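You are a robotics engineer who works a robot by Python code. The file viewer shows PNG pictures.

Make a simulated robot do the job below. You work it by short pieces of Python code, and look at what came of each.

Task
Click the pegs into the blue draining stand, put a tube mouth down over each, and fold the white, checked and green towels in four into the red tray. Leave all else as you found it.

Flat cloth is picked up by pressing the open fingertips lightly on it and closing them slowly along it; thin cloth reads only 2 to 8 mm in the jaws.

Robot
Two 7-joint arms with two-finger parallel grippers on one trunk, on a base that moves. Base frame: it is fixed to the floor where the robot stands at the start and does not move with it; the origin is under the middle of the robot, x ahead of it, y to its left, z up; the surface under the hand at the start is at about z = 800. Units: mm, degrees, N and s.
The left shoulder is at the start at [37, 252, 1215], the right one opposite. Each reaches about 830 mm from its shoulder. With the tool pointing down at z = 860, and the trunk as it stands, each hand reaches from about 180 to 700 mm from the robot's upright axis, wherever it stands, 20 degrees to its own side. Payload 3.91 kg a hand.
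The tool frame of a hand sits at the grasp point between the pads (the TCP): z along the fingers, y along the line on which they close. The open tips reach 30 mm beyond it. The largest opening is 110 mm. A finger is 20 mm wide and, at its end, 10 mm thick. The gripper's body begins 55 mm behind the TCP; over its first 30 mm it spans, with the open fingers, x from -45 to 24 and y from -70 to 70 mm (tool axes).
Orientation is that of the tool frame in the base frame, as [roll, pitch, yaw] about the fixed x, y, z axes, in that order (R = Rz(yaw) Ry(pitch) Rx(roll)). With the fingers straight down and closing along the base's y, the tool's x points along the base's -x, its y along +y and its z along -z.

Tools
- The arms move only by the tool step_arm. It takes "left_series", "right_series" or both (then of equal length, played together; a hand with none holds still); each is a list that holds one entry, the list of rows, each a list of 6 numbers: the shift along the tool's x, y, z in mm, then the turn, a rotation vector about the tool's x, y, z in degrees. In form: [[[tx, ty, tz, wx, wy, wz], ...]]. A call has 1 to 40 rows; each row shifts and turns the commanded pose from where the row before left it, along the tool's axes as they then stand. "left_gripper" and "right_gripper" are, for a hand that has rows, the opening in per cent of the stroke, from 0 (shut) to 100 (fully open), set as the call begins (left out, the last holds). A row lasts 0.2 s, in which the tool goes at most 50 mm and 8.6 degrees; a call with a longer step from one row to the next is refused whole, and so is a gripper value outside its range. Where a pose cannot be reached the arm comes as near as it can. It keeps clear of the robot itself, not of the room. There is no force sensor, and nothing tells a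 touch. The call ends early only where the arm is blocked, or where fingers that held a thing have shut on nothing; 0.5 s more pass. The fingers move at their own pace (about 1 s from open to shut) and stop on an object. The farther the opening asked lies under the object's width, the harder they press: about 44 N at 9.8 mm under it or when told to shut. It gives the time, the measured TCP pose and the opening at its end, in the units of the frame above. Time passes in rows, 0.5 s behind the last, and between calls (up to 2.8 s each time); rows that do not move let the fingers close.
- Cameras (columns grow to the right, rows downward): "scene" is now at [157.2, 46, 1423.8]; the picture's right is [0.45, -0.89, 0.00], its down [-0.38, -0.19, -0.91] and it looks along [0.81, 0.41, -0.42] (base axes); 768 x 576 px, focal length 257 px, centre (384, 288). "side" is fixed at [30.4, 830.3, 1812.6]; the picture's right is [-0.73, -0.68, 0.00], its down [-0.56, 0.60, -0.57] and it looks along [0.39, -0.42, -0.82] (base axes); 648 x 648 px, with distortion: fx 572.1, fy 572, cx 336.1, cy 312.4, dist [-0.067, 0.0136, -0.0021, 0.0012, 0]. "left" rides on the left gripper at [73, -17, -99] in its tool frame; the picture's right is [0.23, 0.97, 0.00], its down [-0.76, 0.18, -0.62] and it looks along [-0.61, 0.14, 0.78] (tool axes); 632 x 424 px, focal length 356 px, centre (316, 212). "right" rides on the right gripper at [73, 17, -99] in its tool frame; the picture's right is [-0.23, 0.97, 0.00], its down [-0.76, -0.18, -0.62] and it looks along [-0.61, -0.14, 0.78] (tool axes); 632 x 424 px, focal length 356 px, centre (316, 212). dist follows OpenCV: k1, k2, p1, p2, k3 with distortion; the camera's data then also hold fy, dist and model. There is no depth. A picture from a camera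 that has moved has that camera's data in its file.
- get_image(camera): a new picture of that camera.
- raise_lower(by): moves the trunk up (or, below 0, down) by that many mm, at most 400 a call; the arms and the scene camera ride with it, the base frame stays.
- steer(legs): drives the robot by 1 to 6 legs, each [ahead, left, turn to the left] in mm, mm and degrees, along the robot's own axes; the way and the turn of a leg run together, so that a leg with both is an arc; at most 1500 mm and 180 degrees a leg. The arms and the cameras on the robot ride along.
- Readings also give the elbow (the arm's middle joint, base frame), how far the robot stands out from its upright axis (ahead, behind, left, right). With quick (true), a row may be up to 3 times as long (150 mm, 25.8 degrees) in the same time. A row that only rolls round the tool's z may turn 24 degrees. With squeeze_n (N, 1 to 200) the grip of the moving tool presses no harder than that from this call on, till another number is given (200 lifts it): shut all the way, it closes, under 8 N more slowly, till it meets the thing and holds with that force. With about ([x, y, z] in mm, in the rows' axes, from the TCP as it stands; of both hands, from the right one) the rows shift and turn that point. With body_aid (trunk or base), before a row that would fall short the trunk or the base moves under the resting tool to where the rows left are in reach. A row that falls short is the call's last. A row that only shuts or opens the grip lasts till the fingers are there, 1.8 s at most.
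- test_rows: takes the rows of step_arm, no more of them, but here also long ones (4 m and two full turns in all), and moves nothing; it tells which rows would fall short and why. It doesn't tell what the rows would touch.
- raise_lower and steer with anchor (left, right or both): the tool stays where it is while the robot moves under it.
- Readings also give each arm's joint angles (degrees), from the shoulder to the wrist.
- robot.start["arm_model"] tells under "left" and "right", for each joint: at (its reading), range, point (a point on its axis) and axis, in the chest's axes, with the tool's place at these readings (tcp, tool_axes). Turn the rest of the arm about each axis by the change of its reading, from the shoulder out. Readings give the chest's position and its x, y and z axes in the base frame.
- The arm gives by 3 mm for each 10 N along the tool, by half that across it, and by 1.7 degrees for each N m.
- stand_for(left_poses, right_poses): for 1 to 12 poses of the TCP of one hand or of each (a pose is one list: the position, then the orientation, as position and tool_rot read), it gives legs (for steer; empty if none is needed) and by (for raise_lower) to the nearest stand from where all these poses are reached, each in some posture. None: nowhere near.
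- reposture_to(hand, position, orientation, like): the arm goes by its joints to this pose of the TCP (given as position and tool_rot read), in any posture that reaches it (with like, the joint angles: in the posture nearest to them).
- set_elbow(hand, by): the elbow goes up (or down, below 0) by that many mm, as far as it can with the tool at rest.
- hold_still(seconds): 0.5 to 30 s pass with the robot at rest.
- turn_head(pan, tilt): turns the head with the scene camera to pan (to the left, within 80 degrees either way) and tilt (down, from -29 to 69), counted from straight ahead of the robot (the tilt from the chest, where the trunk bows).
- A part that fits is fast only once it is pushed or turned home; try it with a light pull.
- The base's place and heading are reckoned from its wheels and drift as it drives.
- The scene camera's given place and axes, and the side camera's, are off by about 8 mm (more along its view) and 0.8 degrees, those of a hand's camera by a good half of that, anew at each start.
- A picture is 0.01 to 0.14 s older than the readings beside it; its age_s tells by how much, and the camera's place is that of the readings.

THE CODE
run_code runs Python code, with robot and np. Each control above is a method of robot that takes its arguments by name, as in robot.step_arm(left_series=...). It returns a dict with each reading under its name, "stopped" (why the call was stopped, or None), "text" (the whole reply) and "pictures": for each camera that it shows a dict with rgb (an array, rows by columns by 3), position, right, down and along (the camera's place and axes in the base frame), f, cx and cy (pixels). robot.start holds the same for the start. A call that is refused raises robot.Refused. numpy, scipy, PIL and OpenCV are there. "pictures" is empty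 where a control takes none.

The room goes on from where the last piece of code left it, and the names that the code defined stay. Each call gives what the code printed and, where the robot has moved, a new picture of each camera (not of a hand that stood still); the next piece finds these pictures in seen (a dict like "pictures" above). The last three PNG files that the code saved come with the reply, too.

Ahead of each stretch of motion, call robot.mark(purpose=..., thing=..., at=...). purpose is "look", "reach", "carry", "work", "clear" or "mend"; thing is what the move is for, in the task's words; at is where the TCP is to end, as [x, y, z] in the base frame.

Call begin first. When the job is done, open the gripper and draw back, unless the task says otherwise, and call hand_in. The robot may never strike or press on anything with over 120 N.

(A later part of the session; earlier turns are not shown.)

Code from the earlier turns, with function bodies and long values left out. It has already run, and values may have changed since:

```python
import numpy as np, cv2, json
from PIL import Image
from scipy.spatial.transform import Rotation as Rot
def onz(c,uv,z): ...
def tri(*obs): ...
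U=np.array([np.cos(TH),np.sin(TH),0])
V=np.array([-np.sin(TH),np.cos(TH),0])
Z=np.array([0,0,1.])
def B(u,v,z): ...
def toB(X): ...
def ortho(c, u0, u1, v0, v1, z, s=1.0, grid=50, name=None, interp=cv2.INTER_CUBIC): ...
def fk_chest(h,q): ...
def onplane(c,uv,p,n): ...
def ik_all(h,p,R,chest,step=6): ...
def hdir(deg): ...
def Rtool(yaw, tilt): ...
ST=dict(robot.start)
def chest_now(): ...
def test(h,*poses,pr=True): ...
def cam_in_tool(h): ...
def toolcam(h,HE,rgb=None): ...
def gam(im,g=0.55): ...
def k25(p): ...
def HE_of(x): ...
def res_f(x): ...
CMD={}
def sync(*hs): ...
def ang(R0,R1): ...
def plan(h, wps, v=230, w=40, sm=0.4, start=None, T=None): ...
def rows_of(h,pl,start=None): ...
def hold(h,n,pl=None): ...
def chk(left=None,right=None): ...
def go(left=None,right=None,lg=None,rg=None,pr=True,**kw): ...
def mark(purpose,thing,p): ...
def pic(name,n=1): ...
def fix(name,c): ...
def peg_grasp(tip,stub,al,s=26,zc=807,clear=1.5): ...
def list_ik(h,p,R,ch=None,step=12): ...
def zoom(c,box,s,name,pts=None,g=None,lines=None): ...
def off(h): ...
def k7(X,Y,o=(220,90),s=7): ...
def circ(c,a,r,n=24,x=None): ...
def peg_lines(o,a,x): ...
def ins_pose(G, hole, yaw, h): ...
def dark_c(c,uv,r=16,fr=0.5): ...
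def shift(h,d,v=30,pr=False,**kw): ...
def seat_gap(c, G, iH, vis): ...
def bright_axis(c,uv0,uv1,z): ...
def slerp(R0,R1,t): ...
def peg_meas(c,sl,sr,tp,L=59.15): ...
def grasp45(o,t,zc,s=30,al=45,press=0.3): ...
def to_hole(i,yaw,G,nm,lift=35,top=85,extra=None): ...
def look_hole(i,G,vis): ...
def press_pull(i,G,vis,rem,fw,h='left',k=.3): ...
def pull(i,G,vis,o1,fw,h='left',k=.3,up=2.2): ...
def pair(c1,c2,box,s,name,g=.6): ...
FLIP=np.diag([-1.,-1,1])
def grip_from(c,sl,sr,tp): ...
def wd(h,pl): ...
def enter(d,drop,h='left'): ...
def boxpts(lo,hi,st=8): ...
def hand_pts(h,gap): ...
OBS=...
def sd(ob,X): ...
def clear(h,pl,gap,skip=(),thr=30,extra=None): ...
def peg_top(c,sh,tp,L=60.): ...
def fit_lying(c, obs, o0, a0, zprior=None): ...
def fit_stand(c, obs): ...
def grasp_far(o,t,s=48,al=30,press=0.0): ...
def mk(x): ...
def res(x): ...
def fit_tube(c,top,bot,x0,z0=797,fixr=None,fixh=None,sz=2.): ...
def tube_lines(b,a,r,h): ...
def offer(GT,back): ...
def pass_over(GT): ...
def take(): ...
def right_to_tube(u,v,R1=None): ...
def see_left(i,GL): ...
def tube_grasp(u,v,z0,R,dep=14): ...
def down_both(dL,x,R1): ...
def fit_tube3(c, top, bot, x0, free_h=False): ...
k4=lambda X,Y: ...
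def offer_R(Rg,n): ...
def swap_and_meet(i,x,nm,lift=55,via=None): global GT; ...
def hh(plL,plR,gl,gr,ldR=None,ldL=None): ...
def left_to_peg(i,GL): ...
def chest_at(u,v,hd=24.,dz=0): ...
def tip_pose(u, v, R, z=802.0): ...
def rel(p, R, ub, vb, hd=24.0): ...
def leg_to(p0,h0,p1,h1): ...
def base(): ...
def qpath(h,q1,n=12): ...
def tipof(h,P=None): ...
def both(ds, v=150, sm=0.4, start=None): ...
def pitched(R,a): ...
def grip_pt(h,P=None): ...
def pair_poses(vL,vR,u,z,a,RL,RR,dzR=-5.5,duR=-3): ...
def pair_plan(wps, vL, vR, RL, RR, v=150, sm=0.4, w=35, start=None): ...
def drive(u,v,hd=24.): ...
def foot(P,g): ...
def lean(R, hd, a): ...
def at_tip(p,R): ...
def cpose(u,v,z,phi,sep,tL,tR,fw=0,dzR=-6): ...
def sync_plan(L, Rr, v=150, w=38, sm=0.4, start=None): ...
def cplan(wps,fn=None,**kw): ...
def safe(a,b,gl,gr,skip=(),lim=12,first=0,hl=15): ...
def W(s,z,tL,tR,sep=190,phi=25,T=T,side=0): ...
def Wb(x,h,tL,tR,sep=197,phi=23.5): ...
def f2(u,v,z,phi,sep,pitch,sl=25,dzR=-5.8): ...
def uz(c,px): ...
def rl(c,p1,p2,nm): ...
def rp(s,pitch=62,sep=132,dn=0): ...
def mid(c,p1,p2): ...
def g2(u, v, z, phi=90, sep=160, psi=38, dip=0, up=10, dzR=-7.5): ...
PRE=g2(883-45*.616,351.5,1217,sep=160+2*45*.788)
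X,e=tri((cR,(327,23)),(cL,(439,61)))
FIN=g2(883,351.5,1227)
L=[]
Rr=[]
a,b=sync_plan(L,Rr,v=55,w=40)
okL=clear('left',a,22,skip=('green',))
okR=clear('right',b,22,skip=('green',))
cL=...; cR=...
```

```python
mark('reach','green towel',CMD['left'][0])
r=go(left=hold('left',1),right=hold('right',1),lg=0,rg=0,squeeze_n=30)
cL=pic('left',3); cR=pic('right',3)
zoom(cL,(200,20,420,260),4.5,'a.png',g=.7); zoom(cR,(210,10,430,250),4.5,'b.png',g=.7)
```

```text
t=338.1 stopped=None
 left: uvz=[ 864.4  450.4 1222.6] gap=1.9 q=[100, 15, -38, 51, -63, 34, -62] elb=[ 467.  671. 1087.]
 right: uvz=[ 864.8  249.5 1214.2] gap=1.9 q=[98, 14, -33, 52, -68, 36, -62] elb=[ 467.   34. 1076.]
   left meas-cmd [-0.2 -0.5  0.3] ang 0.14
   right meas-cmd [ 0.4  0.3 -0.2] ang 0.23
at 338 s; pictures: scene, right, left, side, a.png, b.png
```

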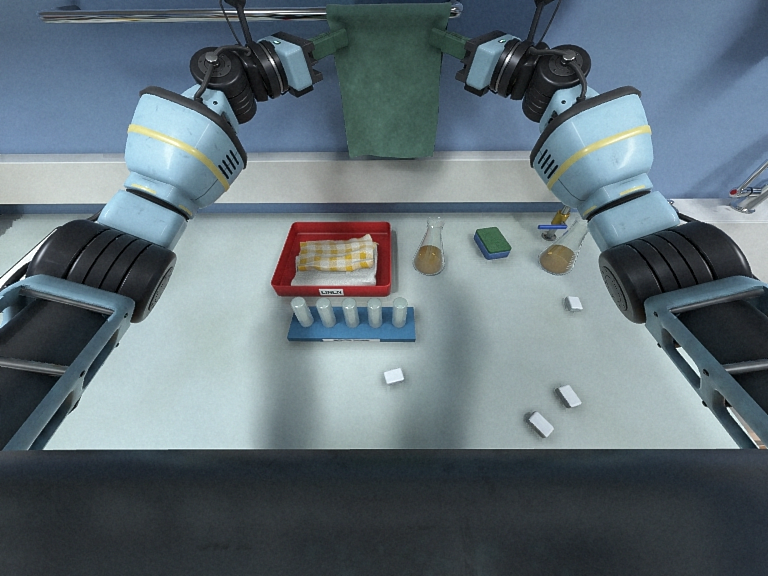

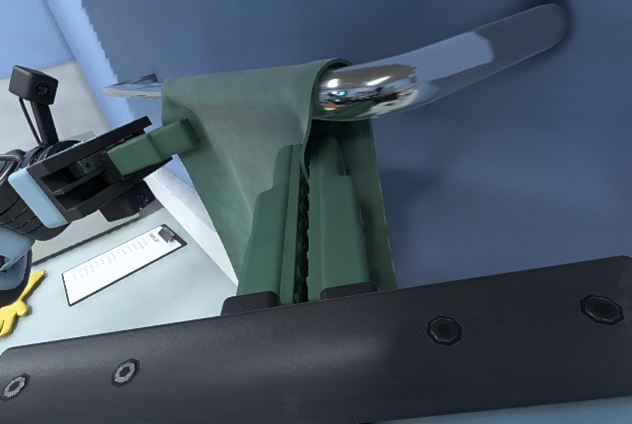

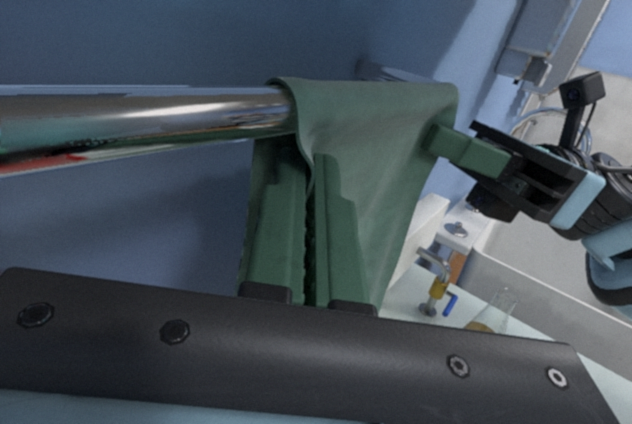

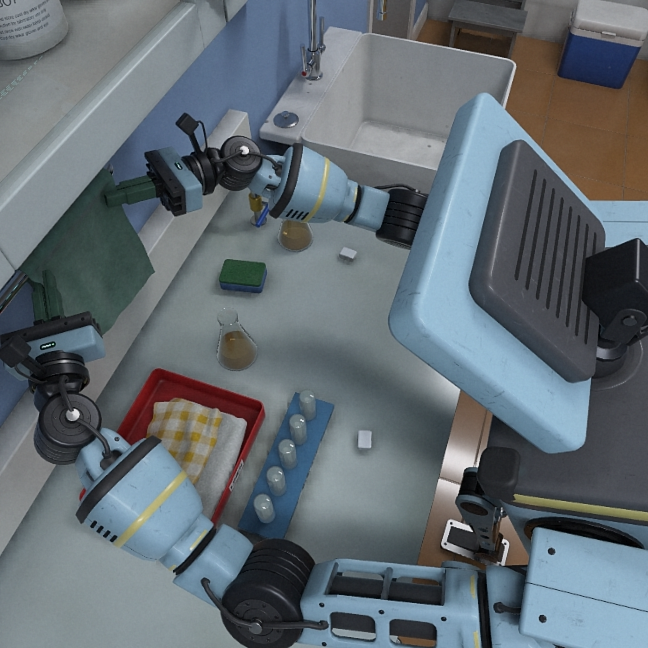

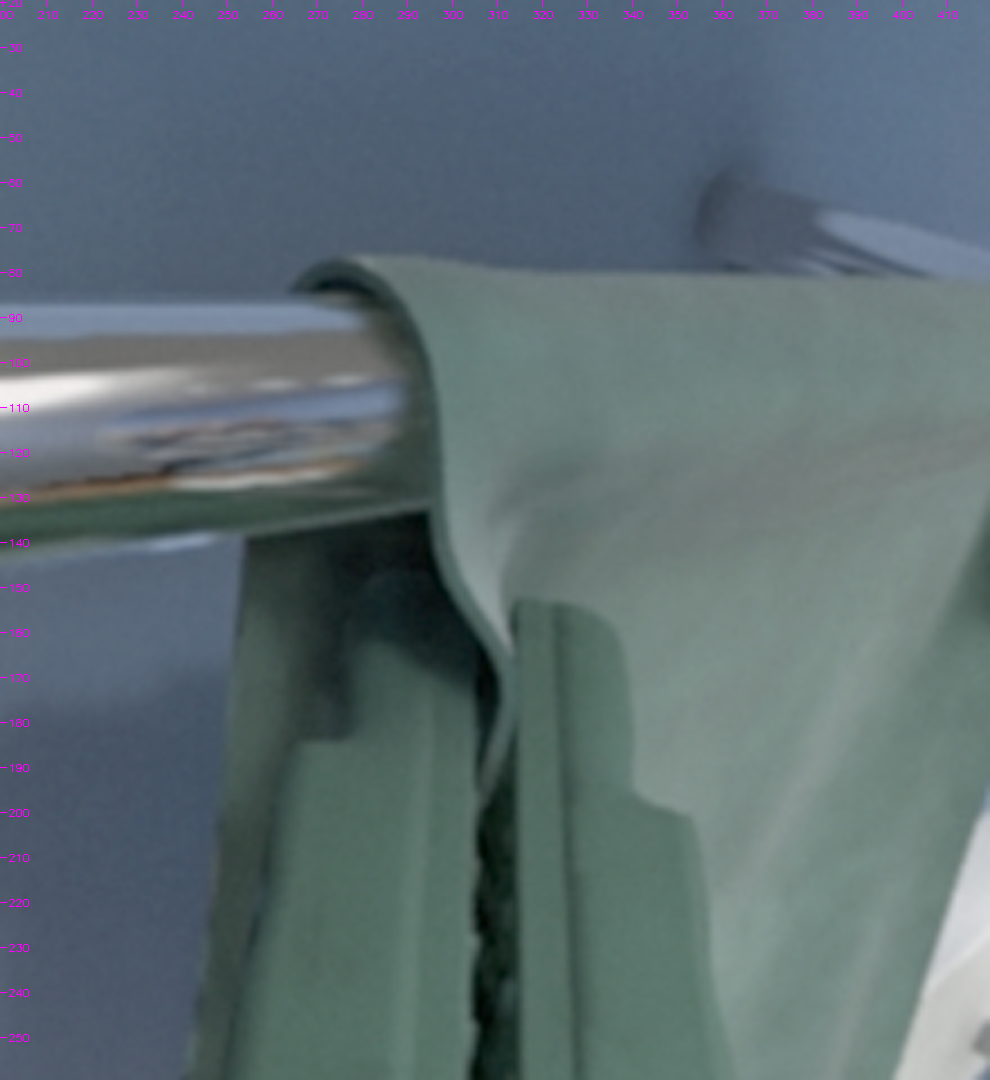

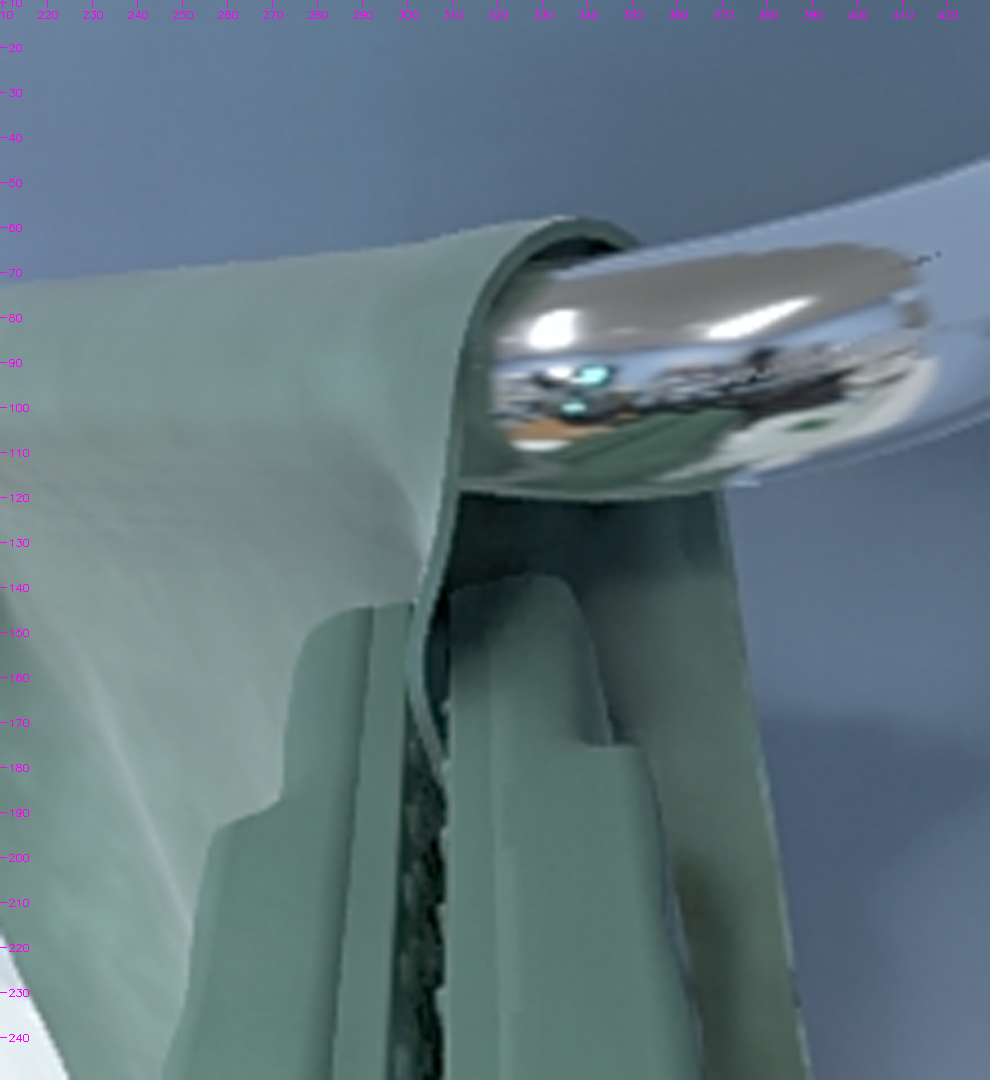

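```python
def marg(h,P,ch):
    s=[t for t in ik_all(h,P[0],P[1],ch,step=10) if t[1][5]>0]
    if not s: return -1,0
    b=max(s,key=lambda t:t[0]); return round(b[0]),round(b[3])
def f3(u,v,z,phi,sep,pitch,sL=25,sR=25,dzR=-5.8,fl=(1,1)):
    c=B(u,v,z); e=hdir(phi)*sep/2
    RL=lean(Rtool(phi-180,sL)@(FLIP if fl[0] else np.eye(3)),phi-90,pitch); RR=lean(Rtool(phi,sR)@(FLIP if fl[1] else np.eye(3)),phi-90,pitch)
    return (at_tip(c+e,RL),RL),(at_tip(c-e+dzR*Z,RR),RR)
ch=chest_at(88,850)
for phi in (90,105,115,125):
  for ue,dv in ((690,60),(720,60),(720,130),(750,100)):
    f=np.array([np.cos(np.radians(phi-90)),np.sin(np.radians(phi-90))]); E=np.array([ue,850+dv]); S0=E-265*f; M=E-108*f
    A=g2(*S0,1070,phi,160,52,80,0); Bq=g2(*E,812,phi,160,52,65,0)
    o=[marg(h,P[i],ch) for P in (A,Bq) for i,h in enumerate(('left','right'))]
    o2=[[marg(h,f3(*M,805,phi-90,190,0,sL,25)[i],ch) for i,h in enumerate(('left','right'))] for sL in (0,15)]
    print(phi,ue,dv,o,'| pinch',o2)
```

```text
90 690 60 [(1, 262), (4, 277), (56, 502), (52, 515)] | pinch [[(34, 576), (24, 426)], [(22, 630), (24, 426)]]
90 720 60 [(7, 290), (10, 304), (63, 530), (49, 543)] | pinch [[(29, 603), (25, 444)], [(-1, 0), (25, 444)]]
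90 720 130 [(10, 304), (16, 333), (67, 538), (39, 559)] | pinch [[(36, 585), (15, 495)], [(-1, 0), (15, 495)]]
90 750 100 [(14, 324), (18, 346), (62, 562), (39, 579)] | pinch [[(29, 620), (21, 491)], [(-1, 0), (21, 491)]]
105 690 60 [(-1, 0), (14, 324), (42, 453), (46, 567)] | pinch [[(33, 577), (26, 380)], [(24, 625), (26, 380)]]
105 720 60 [(-1, 0), (20, 354), (49, 480), (41, 595)] | pinch [[(28, 605), (30, 401)], [(-1, 0), (30, 401)]]
105 720 130 [(-1, 0), (22, 366), (51, 485), (31, 609)] | pinch [[(39, 586), (28, 446)], [(24, 637), (28, 446)]]
105 750 100 [(4, 275), (27, 388), (58, 509), (28, 630)] | pinch [[(28, 621), (31, 446)], [(-1, 0), (31, 446)]]
115 690 60 [(-1, 0), (24, 375), (24, 425), (39, 604)] | pinch [[(33, 579), (22, 365)], [(27, 621), (22, 365)]]
115 720 60 [(1, 260), (31, 404), (29, 453), (29, 632)] | pinch [[(28, 606), (27, 388)], [(-1, 0), (27, 388)]]
115 720 130 [(-1, 0), (32, 409), (38, 454), (-1, 0)] | pinch [[(38, 587), (33, 426)], [(28, 634), (33, 426)]]
115 750 100 [(3, 270), (38, 435), (39, 479), (-1, 0)] | pinch [[(27, 623), (34, 432)], [(-1, 0), (34, 432)]]
125 690 60 [(3, 270), (38, 433), (11, 405), (-1, 0)] | pinch [[(32, 580), (22, 365)], [(29, 615), (22, 365)]]
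125 720 60 [(7, 290), (37, 463), (15, 432), (-1, 0)] | pinch [[(27, 608), (28, 390)], [(-1, 0), (28, 390)]]
125 720 130 [(-1, 0), (39, 463), (21, 428), (-1, 0)] | pinch [[(38, 589), (35, 421)], [(31, 629), (35, 421)]]
125 750 100 [(7, 290), (37, 491), (22, 456), (-1, 0)] | pinch [[(27, 624), (37, 431)], [(-1, 0), (37, 431)]]
at 338 s; pictures: none, as the robot has not moved
```

```python
tl,tr=toB(grip_pt('left')),toB(grip_pt('right')); print(tl,tr,tl-tr)
SEP=float(tl[1]-tr[1])-2; VC=float(tl[1]+tr[1])/2
a,b=cplan([((835,VC,1231,90,SEP,39,6,9),90),((700,VC,1250,90,SEP-1,45,35,4),130),((620,VC+15,1225,90,SEP-2,50,55,0),130)],fn=g2)
print(wd('left',a)[-1])
if safe(a,b,2,2,skip=('green',),first=2,lim=6):
    mark('carry','green towel',a[-1][0]); r=go(left=a,right=b)
    cS=pic('scene',2); zoom(cS,(250,0,520,300),3.5,'a.png',g=.8)
```

```text
[ 882.8  427.6 1227.5] [ 882.5  272.5 1219.6] [  0.3 155.1   7.9]
432.0
clear left {('rail', 'fing'): (18, 0)}
clear right {('rail', 'fing'): (19, 0)}
hands 135 bad {}
test(14 rows): every row is in reach
t=341.7 stopped=None
 left: uvz=[ 607.   460.1 1244.3] gap=1.9 q=[132, 47, -74, 106, -78, 63, 52] elb=[ 383.  822. 1232.]
 right: uvz=[ 606.4  270.3 1236.1] gap=1.9 q=[122, 39, -61, 107, -88, 70, 59] elb=[ 420.  -95. 1195.]
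   left meas-cmd [0.2 0.2 0.5] ang 0.19
   right meas-cmd [-0.4  0.1 -0.2] ang 0.19
at 343 s; pictures: scene, right, left, side, a.png
```

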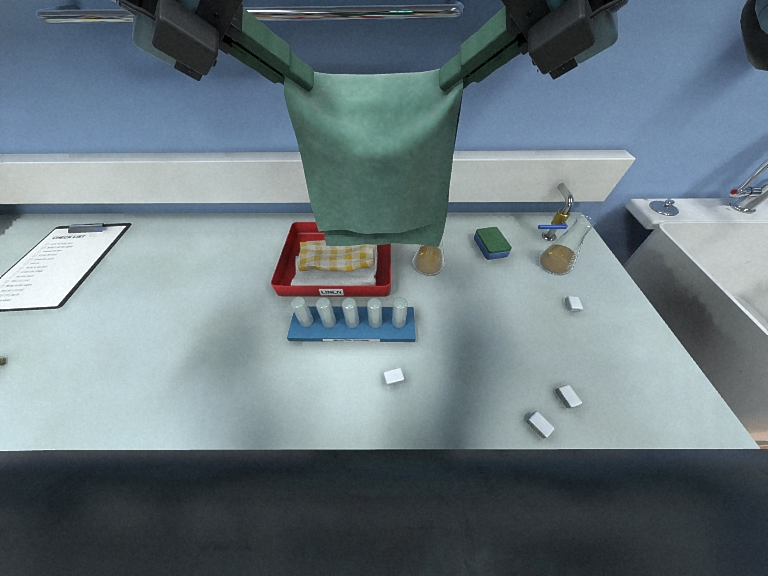

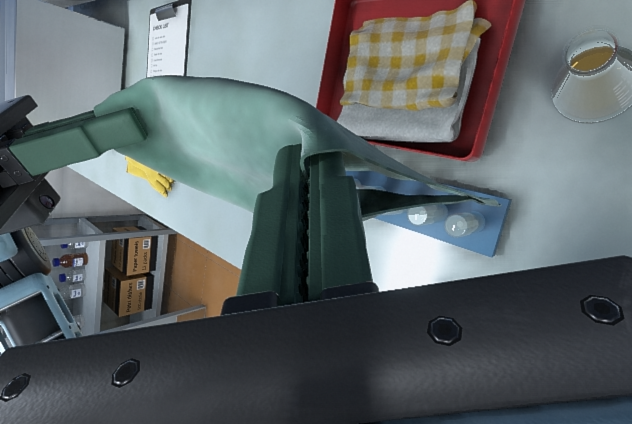

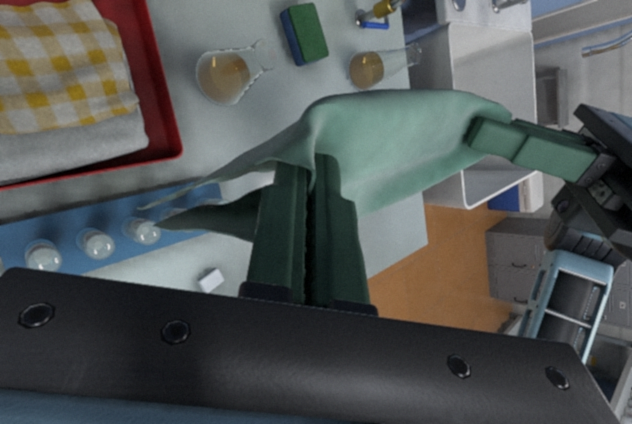

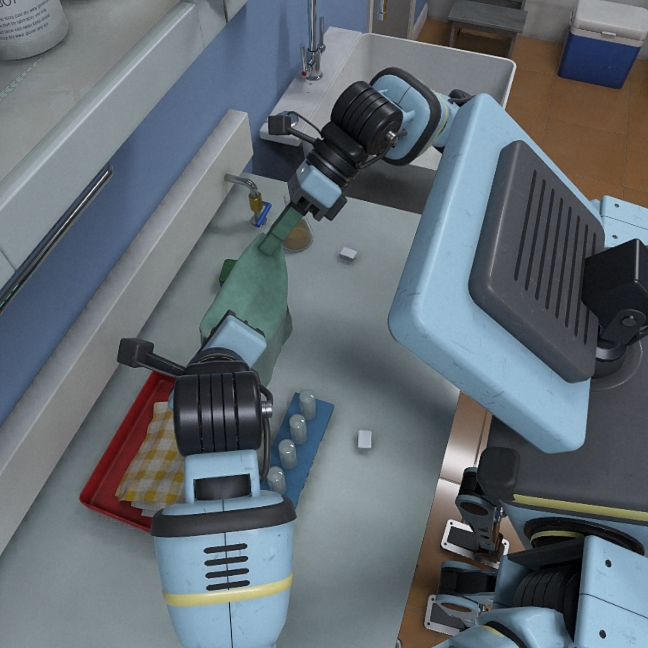

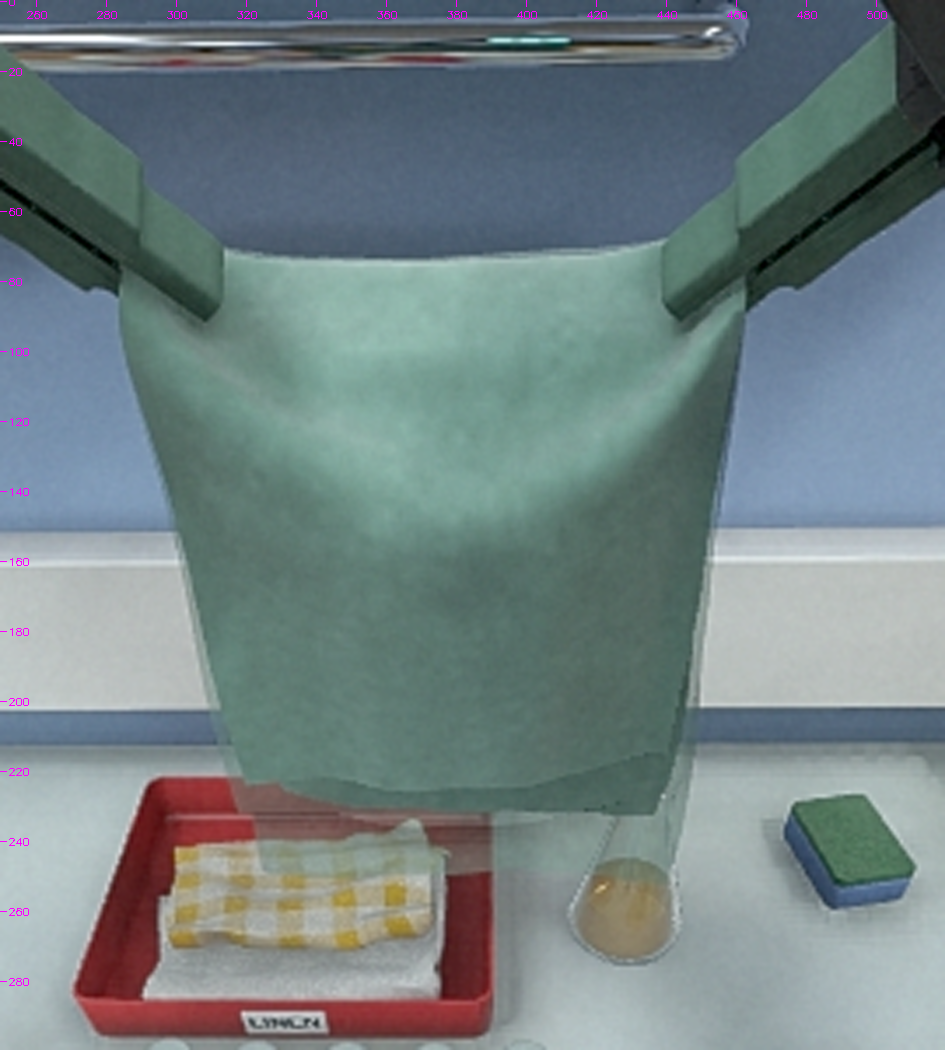

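```python
mark('carry','green towel',B(607,950,1244))
r=drive(88,840)
cS=pic('scene',1); cL=pic('left',1); cR=pic('right',1); G6={'L':cL,'R':cR,'S':cS}
zoom(cS,(250,0,520,300),3.5,'a.png',g=.8)
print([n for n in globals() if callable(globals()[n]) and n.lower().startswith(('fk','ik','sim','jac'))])
```

```text
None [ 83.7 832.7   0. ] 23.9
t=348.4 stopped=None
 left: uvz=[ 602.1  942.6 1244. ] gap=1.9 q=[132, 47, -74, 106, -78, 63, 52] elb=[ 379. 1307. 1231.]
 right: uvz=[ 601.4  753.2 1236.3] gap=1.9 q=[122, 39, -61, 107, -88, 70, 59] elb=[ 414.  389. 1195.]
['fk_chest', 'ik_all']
at 350 s; pictures: scene, right, left, side, a.png
```

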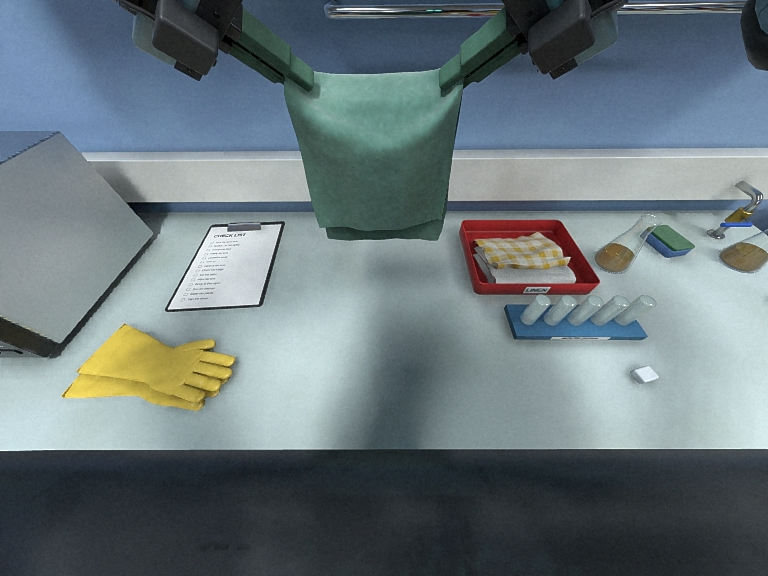

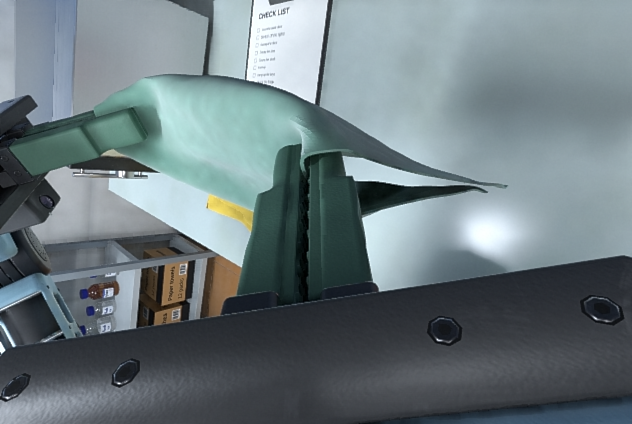

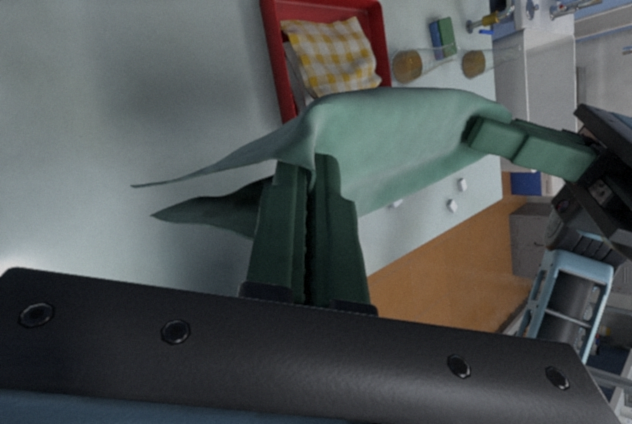

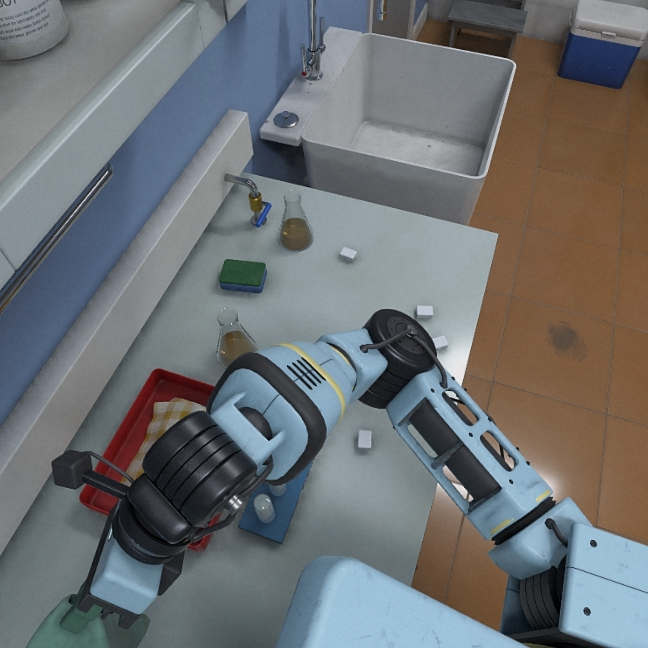

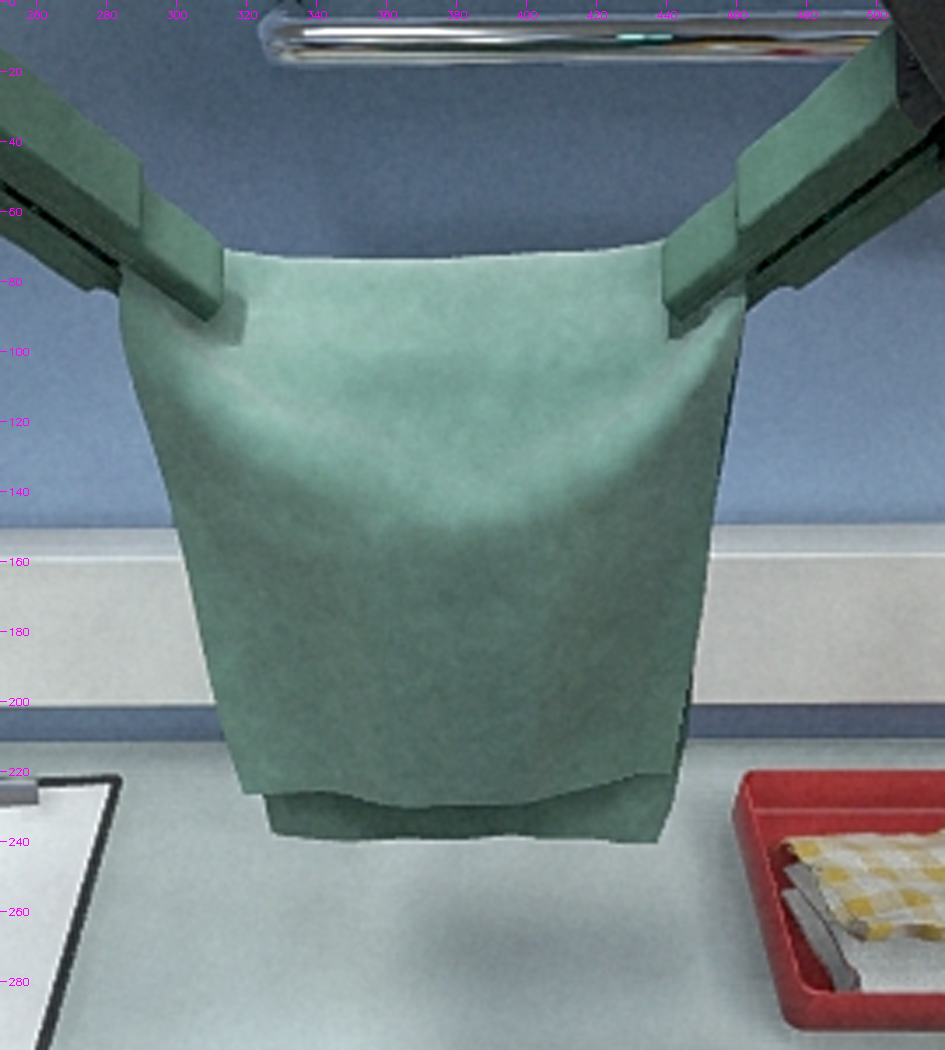

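```python
for nm,c,p,q in (('back L',cL,(131,186),(327,237.5)),('front L',cL,(150,215),(318.5,226)),('back R',cR,(507,186),(437,240)),('front R',cR,(488,191),(441,221))):
    X,e=tri((c,p),(cS,q)); print(nm,toB(X),np.round(e,1))
print([toB(grip_pt(h)) for h in ('left','right')])
for p in ((155,234),(58,356),(122,324),(236,358),(200,410),(263,305),(285,222),(460,221),(476,293),(504,305),(514,338)): print(p,toB(onz(cS,p,802)))
print('box top',toB(onplane(cS,(58,132),toB(onz(cS,(155,234),802))[1]*V,V)))
```

```text
back L [ 615.6  936.4 1010. ] [4. 4.]
front L [ 593.1  939.1 1052.7] [4. 4.]
back R [ 613.   743.6 1010.2] [2.1 2.1]
front R [ 608.5  745.2 1054.1] [2.5 2.5]
[array([ 615.2,  923.3, 1225.1]), array([ 614.6,  772.5, 1217.6])]
(155, 234) [ 872.  1519.8  802. ]
(58, 356) [ 487.9 1510.   802. ]
(122, 324) [ 564.1 1424.9  802. ]
(236, 358) [ 484.4 1138.9  802. ]
(200, 410) [ 384.9 1169.3  802. ]
(263, 305) [ 616.6 1121.7  802. ]
(285, 222) [ 930.  1144.2  802. ]
(460, 221) [936.4 595.3 802. ]
(476, 293) [653.6 606.5 802. ]
(504, 305) [618.  547.6 802. ]
(514, 338) [531.4 550.5 802. ]
box top [ 862.1 1519.8 1085.2]
at 350 s; pictures: none, as the robot has not moved
```

```python
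OBS.pop('green',None); OBS['box']=('box',(470,1505,800),(900,2100,1090))
def simq(h,pl):
    cp,cR=chest_now(); q=np.array(ST[h+'_joint angles'],float); out=[]
    for p,R in pl:
        pc=cR.T@(p-cp); Rc=cR.T@R
        for it in range(8):
            t,Rt,pts,axs=fk_chest(h,q); e=np.r_[pc-t,200*Rot.from_matrix(Rc@Rt.T).as_rotvec()]
            J=np.array([np.r_[np.cross(axs[i],t-pts[i]),200*axs[i]] for i in range(7)]).T
            q=q+np.degrees(J.T@np.linalg.solve(J@J.T+25*np.eye(6),e))*.7
        out.append((q.copy(),toB(cp+cR@fk_chest(h,q)[2][3])))
    return out
SEP2=SEP-2; VL=880.
a,b=cplan([((500,VL-8,1090,90,SEP2,52,80,0),170),((487,VL,1045,90,SEP2,52,82,0),90),((504,VL,1018,90,SEP2,52,80,0),60),((510,VL,994,90,SEP2,52,80,0),50)],fn=g2)
a2,b2=cplan([((730,VL,815,90,SEP2,52,70,0),120)],fn=g2,start={'left':a[-1],'right':b[-1]})
for h,pl in (('left',a+a2),('right',b+b2)):
    s=simq(h,pl); print(h,[ (s[i][0].round().astype(int).tolist(),s[i][1].round().tolist()) for i in (len(a)-1,-1)])
print(chk(left=a+a2,right=b+b2))
if safe(a,b,2,2):
    mark('work','green towel',a[-1][0]); r=go(left=a,right=b)
    cS=pic('scene',2); cL=pic('left',2); cR=pic('right',2)
    zoom(cS,(270,200,490,420),4.5,'a.png',g=.8)
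    Image.fromarray(np.vstack([gam(cL['rgb'],.75),gam(cR['rgb'],.75)])).resize((948,1272),Image.LANCZOS).save('b.png')
```

```text
left [([114, 61, -85, 128, -80, 55, 60], [330.0, 1360.0, 1148.0]), ([95, 35, -85, 71, -75, 43, 15], [415.0, 1249.0, 1050.0])]
right [([102, 42, -74, 125, -96, 62, 78], [403.0, 376.0, 1098.0]), ([89, 23, -77, 68, -92, 46, 27], [432.0, 479.0, 1017.0])]
test(29 rows): every row is in reach
True
clear left {}
clear right {}
hands 134 bad {}
test(15 rows): every row is in reach
t=353.4 stopped=None
 left: uvz=[ 506.6  974.7 1016.8] gap=1.9 q=[114, 61, -85, 127, -80, 55, 60] elb=[ 330. 1361. 1147.]
 right: uvz=[ 506.1  786.8 1009.5] gap=1.9 q=[102, 42, -73, 125, -97, 63, 78] elb=[ 402.  377. 1096.]
   left meas-cmd [ 0.7  0.7 -0.5] ang 0.15
   right meas-cmd [ 0.2  0.8 -0.3] ang 0.14
at 354 s; pictures: scene, right, left, side, a.png, b.png
```

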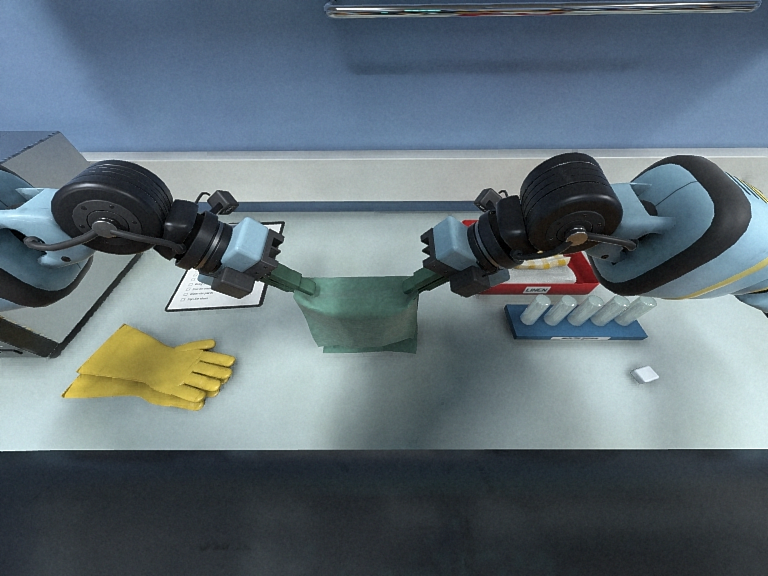

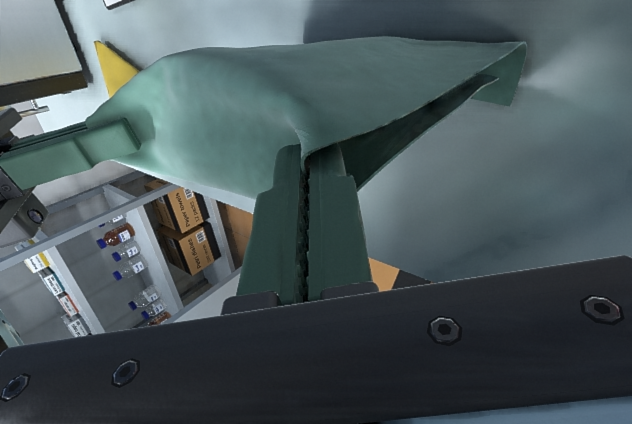

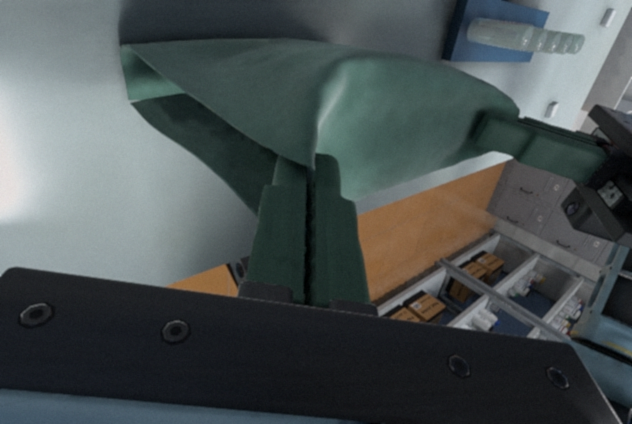

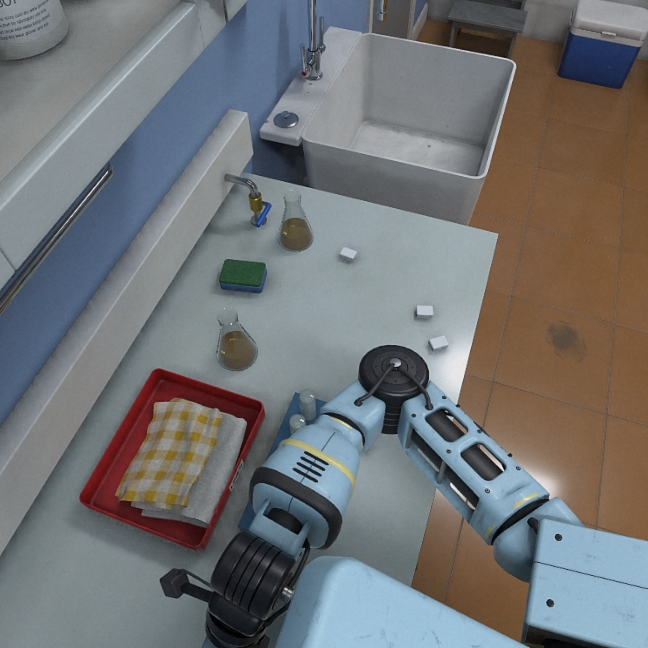

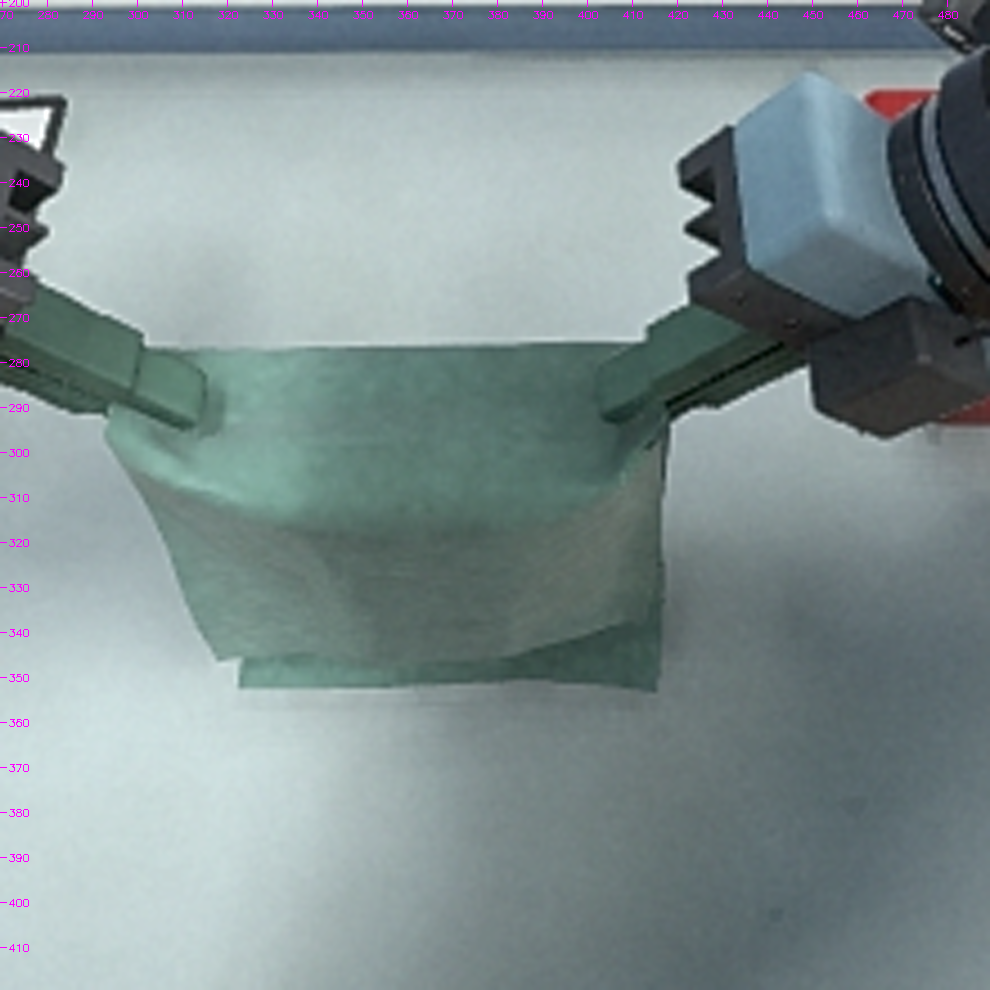

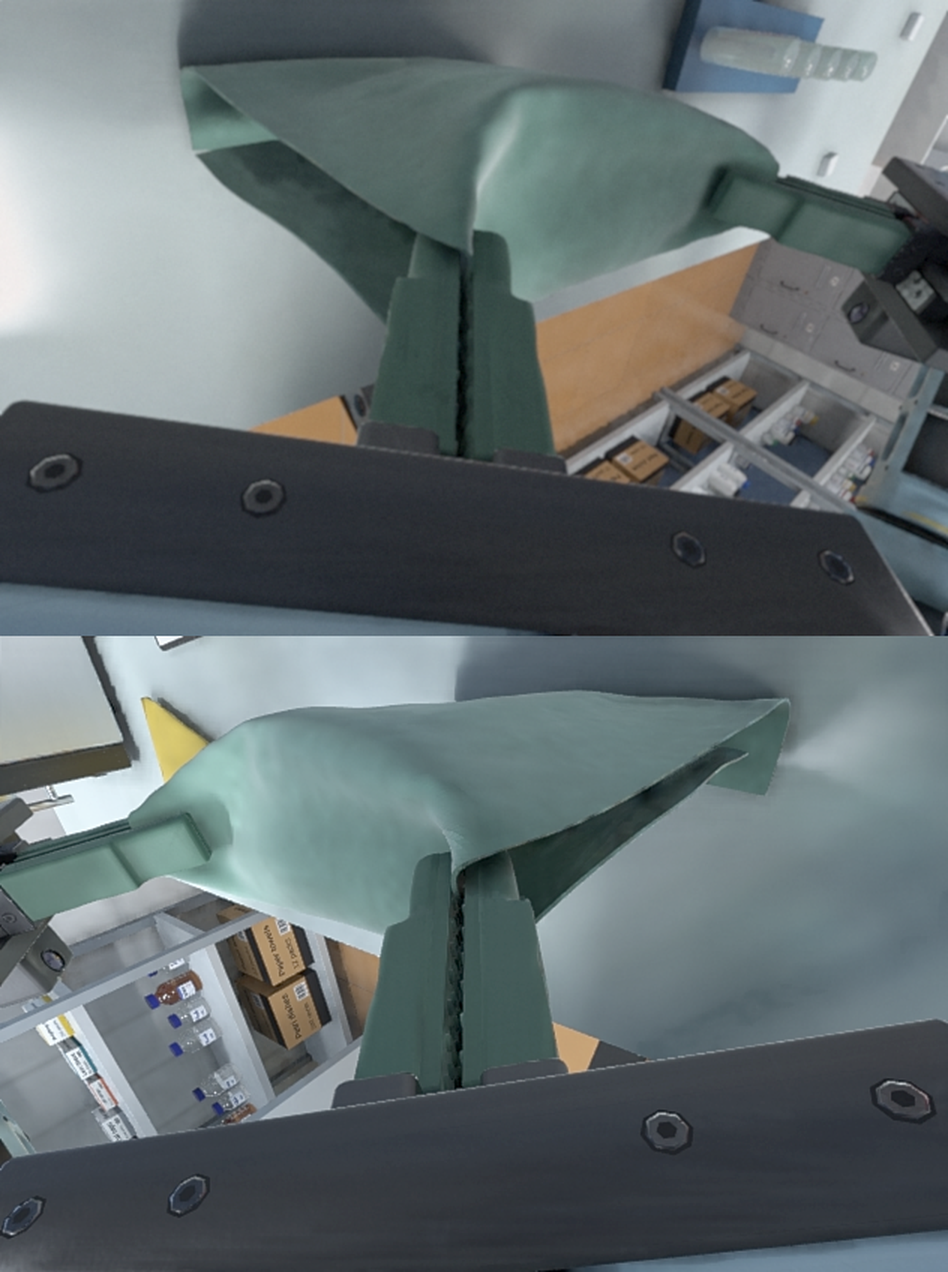

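```python
for nm,c,p,q in (('back L',cL,(128,100),(322.5,352)),('front L',cL,(131,103),(317.5,346)),('back R',cR,(511,106),(415,353)),('front R',cR,(499,79),(414,336))):
    X,e=tri((c,p),(cS,q)); print(nm,toB(X),np.round(e,1))
print('on bench',toB(onz(cL,(128,100),804)),toB(onz(cL,(121,46),810)),toB(onz(cR,(511,106),798)),toB(onz(cR,(526,43),804)))
print('scene',toB(onz(cS,(322.5,352),803)),toB(onz(cS,(415,353),803)))
for z in (812,820): print(z,toB(onz(cL,(131,103),z+6)),toB(onz(cR,(499,79),z)))
zoom(cL,(100,25,260,150),6,'a.png',g=.7); zoom(cR,(400,20,560,145),6,'b.png',g=.7)
```

```text
back L [493.6 966.3 803.8] [6. 6.]
front L [497.  971.5 826.7] [4.7 4.7]
back R [489.5 771.9 818.9] [1.7 1.7]
front R [512.8 774.6 847.4] [1.5 1.5]
on bench [490.3 971.3 804. ] [528.1 972.2 810. ] [484.4 777.9 798. ] [526.5 773.6 804. ]
scene [497.5 961.7 803. ] [495.8 768.3 803. ]
812 [491.9 973.1 818. ] [505.8 784.8 812. ]
820 [494.1 975.2 826. ] [507.5 782.8 820. ]
at 354 s; pictures: a.png, b.png
```

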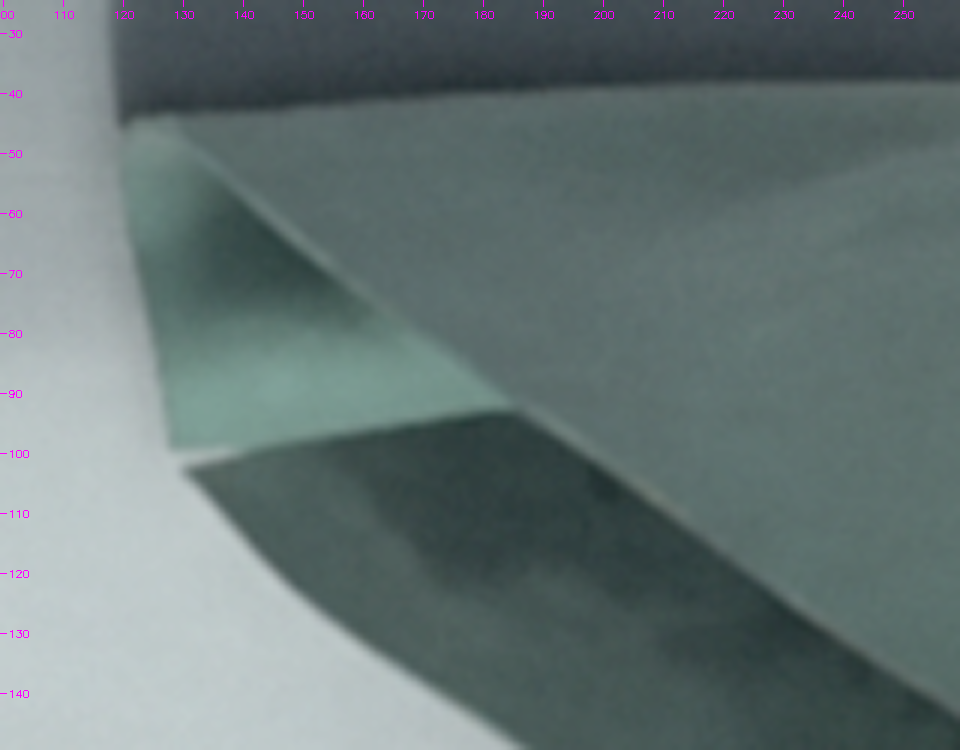

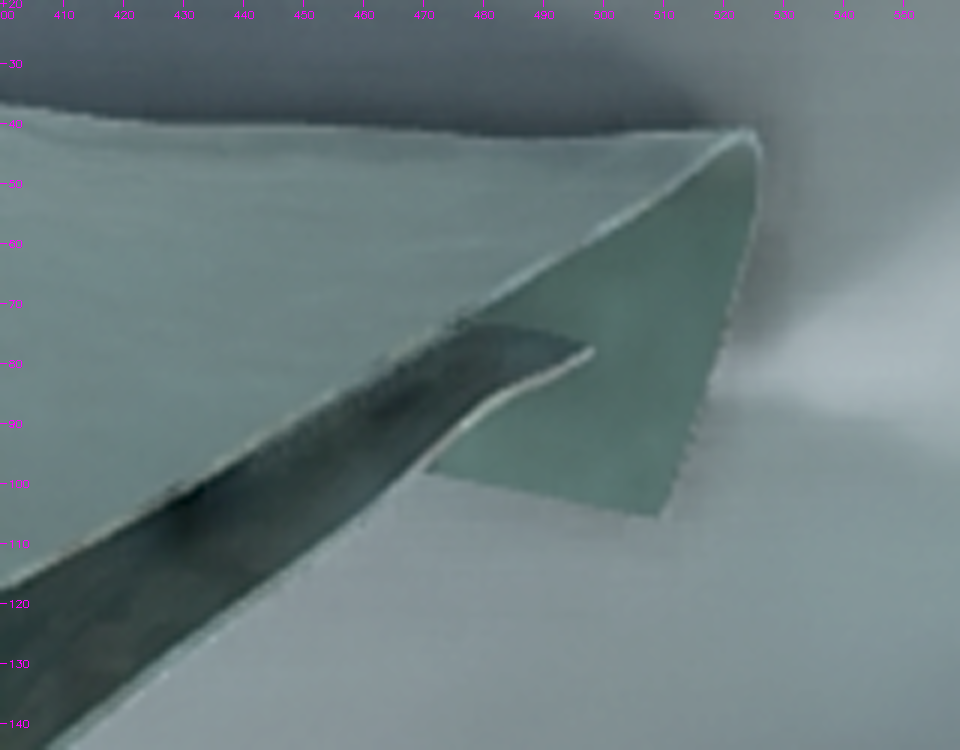

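```python
W=[((503,VL,976,85.5,SEP2,52,80,0,-8),45),((550,VL,962,88,SEP2,52,79,0,-7),100),((608,VL,922,90,SEP2,52,76,0,-6.5),120),((660,VL,872,90,SEP2,52,72,0,-6),120),((700,VL,830,90,SEP2,52,70,0,-5.8),90),((718,VL,818,90,SEP2,52,70,0,-5.8),50)]
a,b=cplan(W,fn=g2)
if safe(a,b,2,2,lim=10):
    mark('work','green towel',a[-1][0]); r=go(left=a,right=b)
    cS=pic('scene',3); cL=pic('left',2); cR=pic('right',2)
    ortho(cS,440,800,700,1050,805,2.6,name='a.png')
    Image.fromarray(np.vstack([gam(cL['rgb'],.75),gam(cR['rgb'],.75)])).resize((948,1272),Image.LANCZOS).save('b.png')
```

```text
clear left {('bench', 'fing'): (7, 18)}
clear right {('bench', 'fing'): (1, 18)}
hands 134 bad {}
test(19 rows): every row is in reach
t=357.9 stopped=None
 left: uvz=[710.5 974.6 840.2] gap=1.9 q=[94, 37, -85, 75, -78, 42, 18] elb=[ 409. 1258. 1050.]
 right: uvz=[709.7 786.  833.9] gap=1.9 q=[89, 24, -76, 72, -94, 46, 30] elb=[ 428.  469. 1017.]
   left meas-cmd [ 0.6  0.5 -0. ] ang 0.22
   right meas-cmd [-0.2  0.  -0.5] ang 0.10
at 358 s; pictures: scene, right, left, side, a.png, b.png
```

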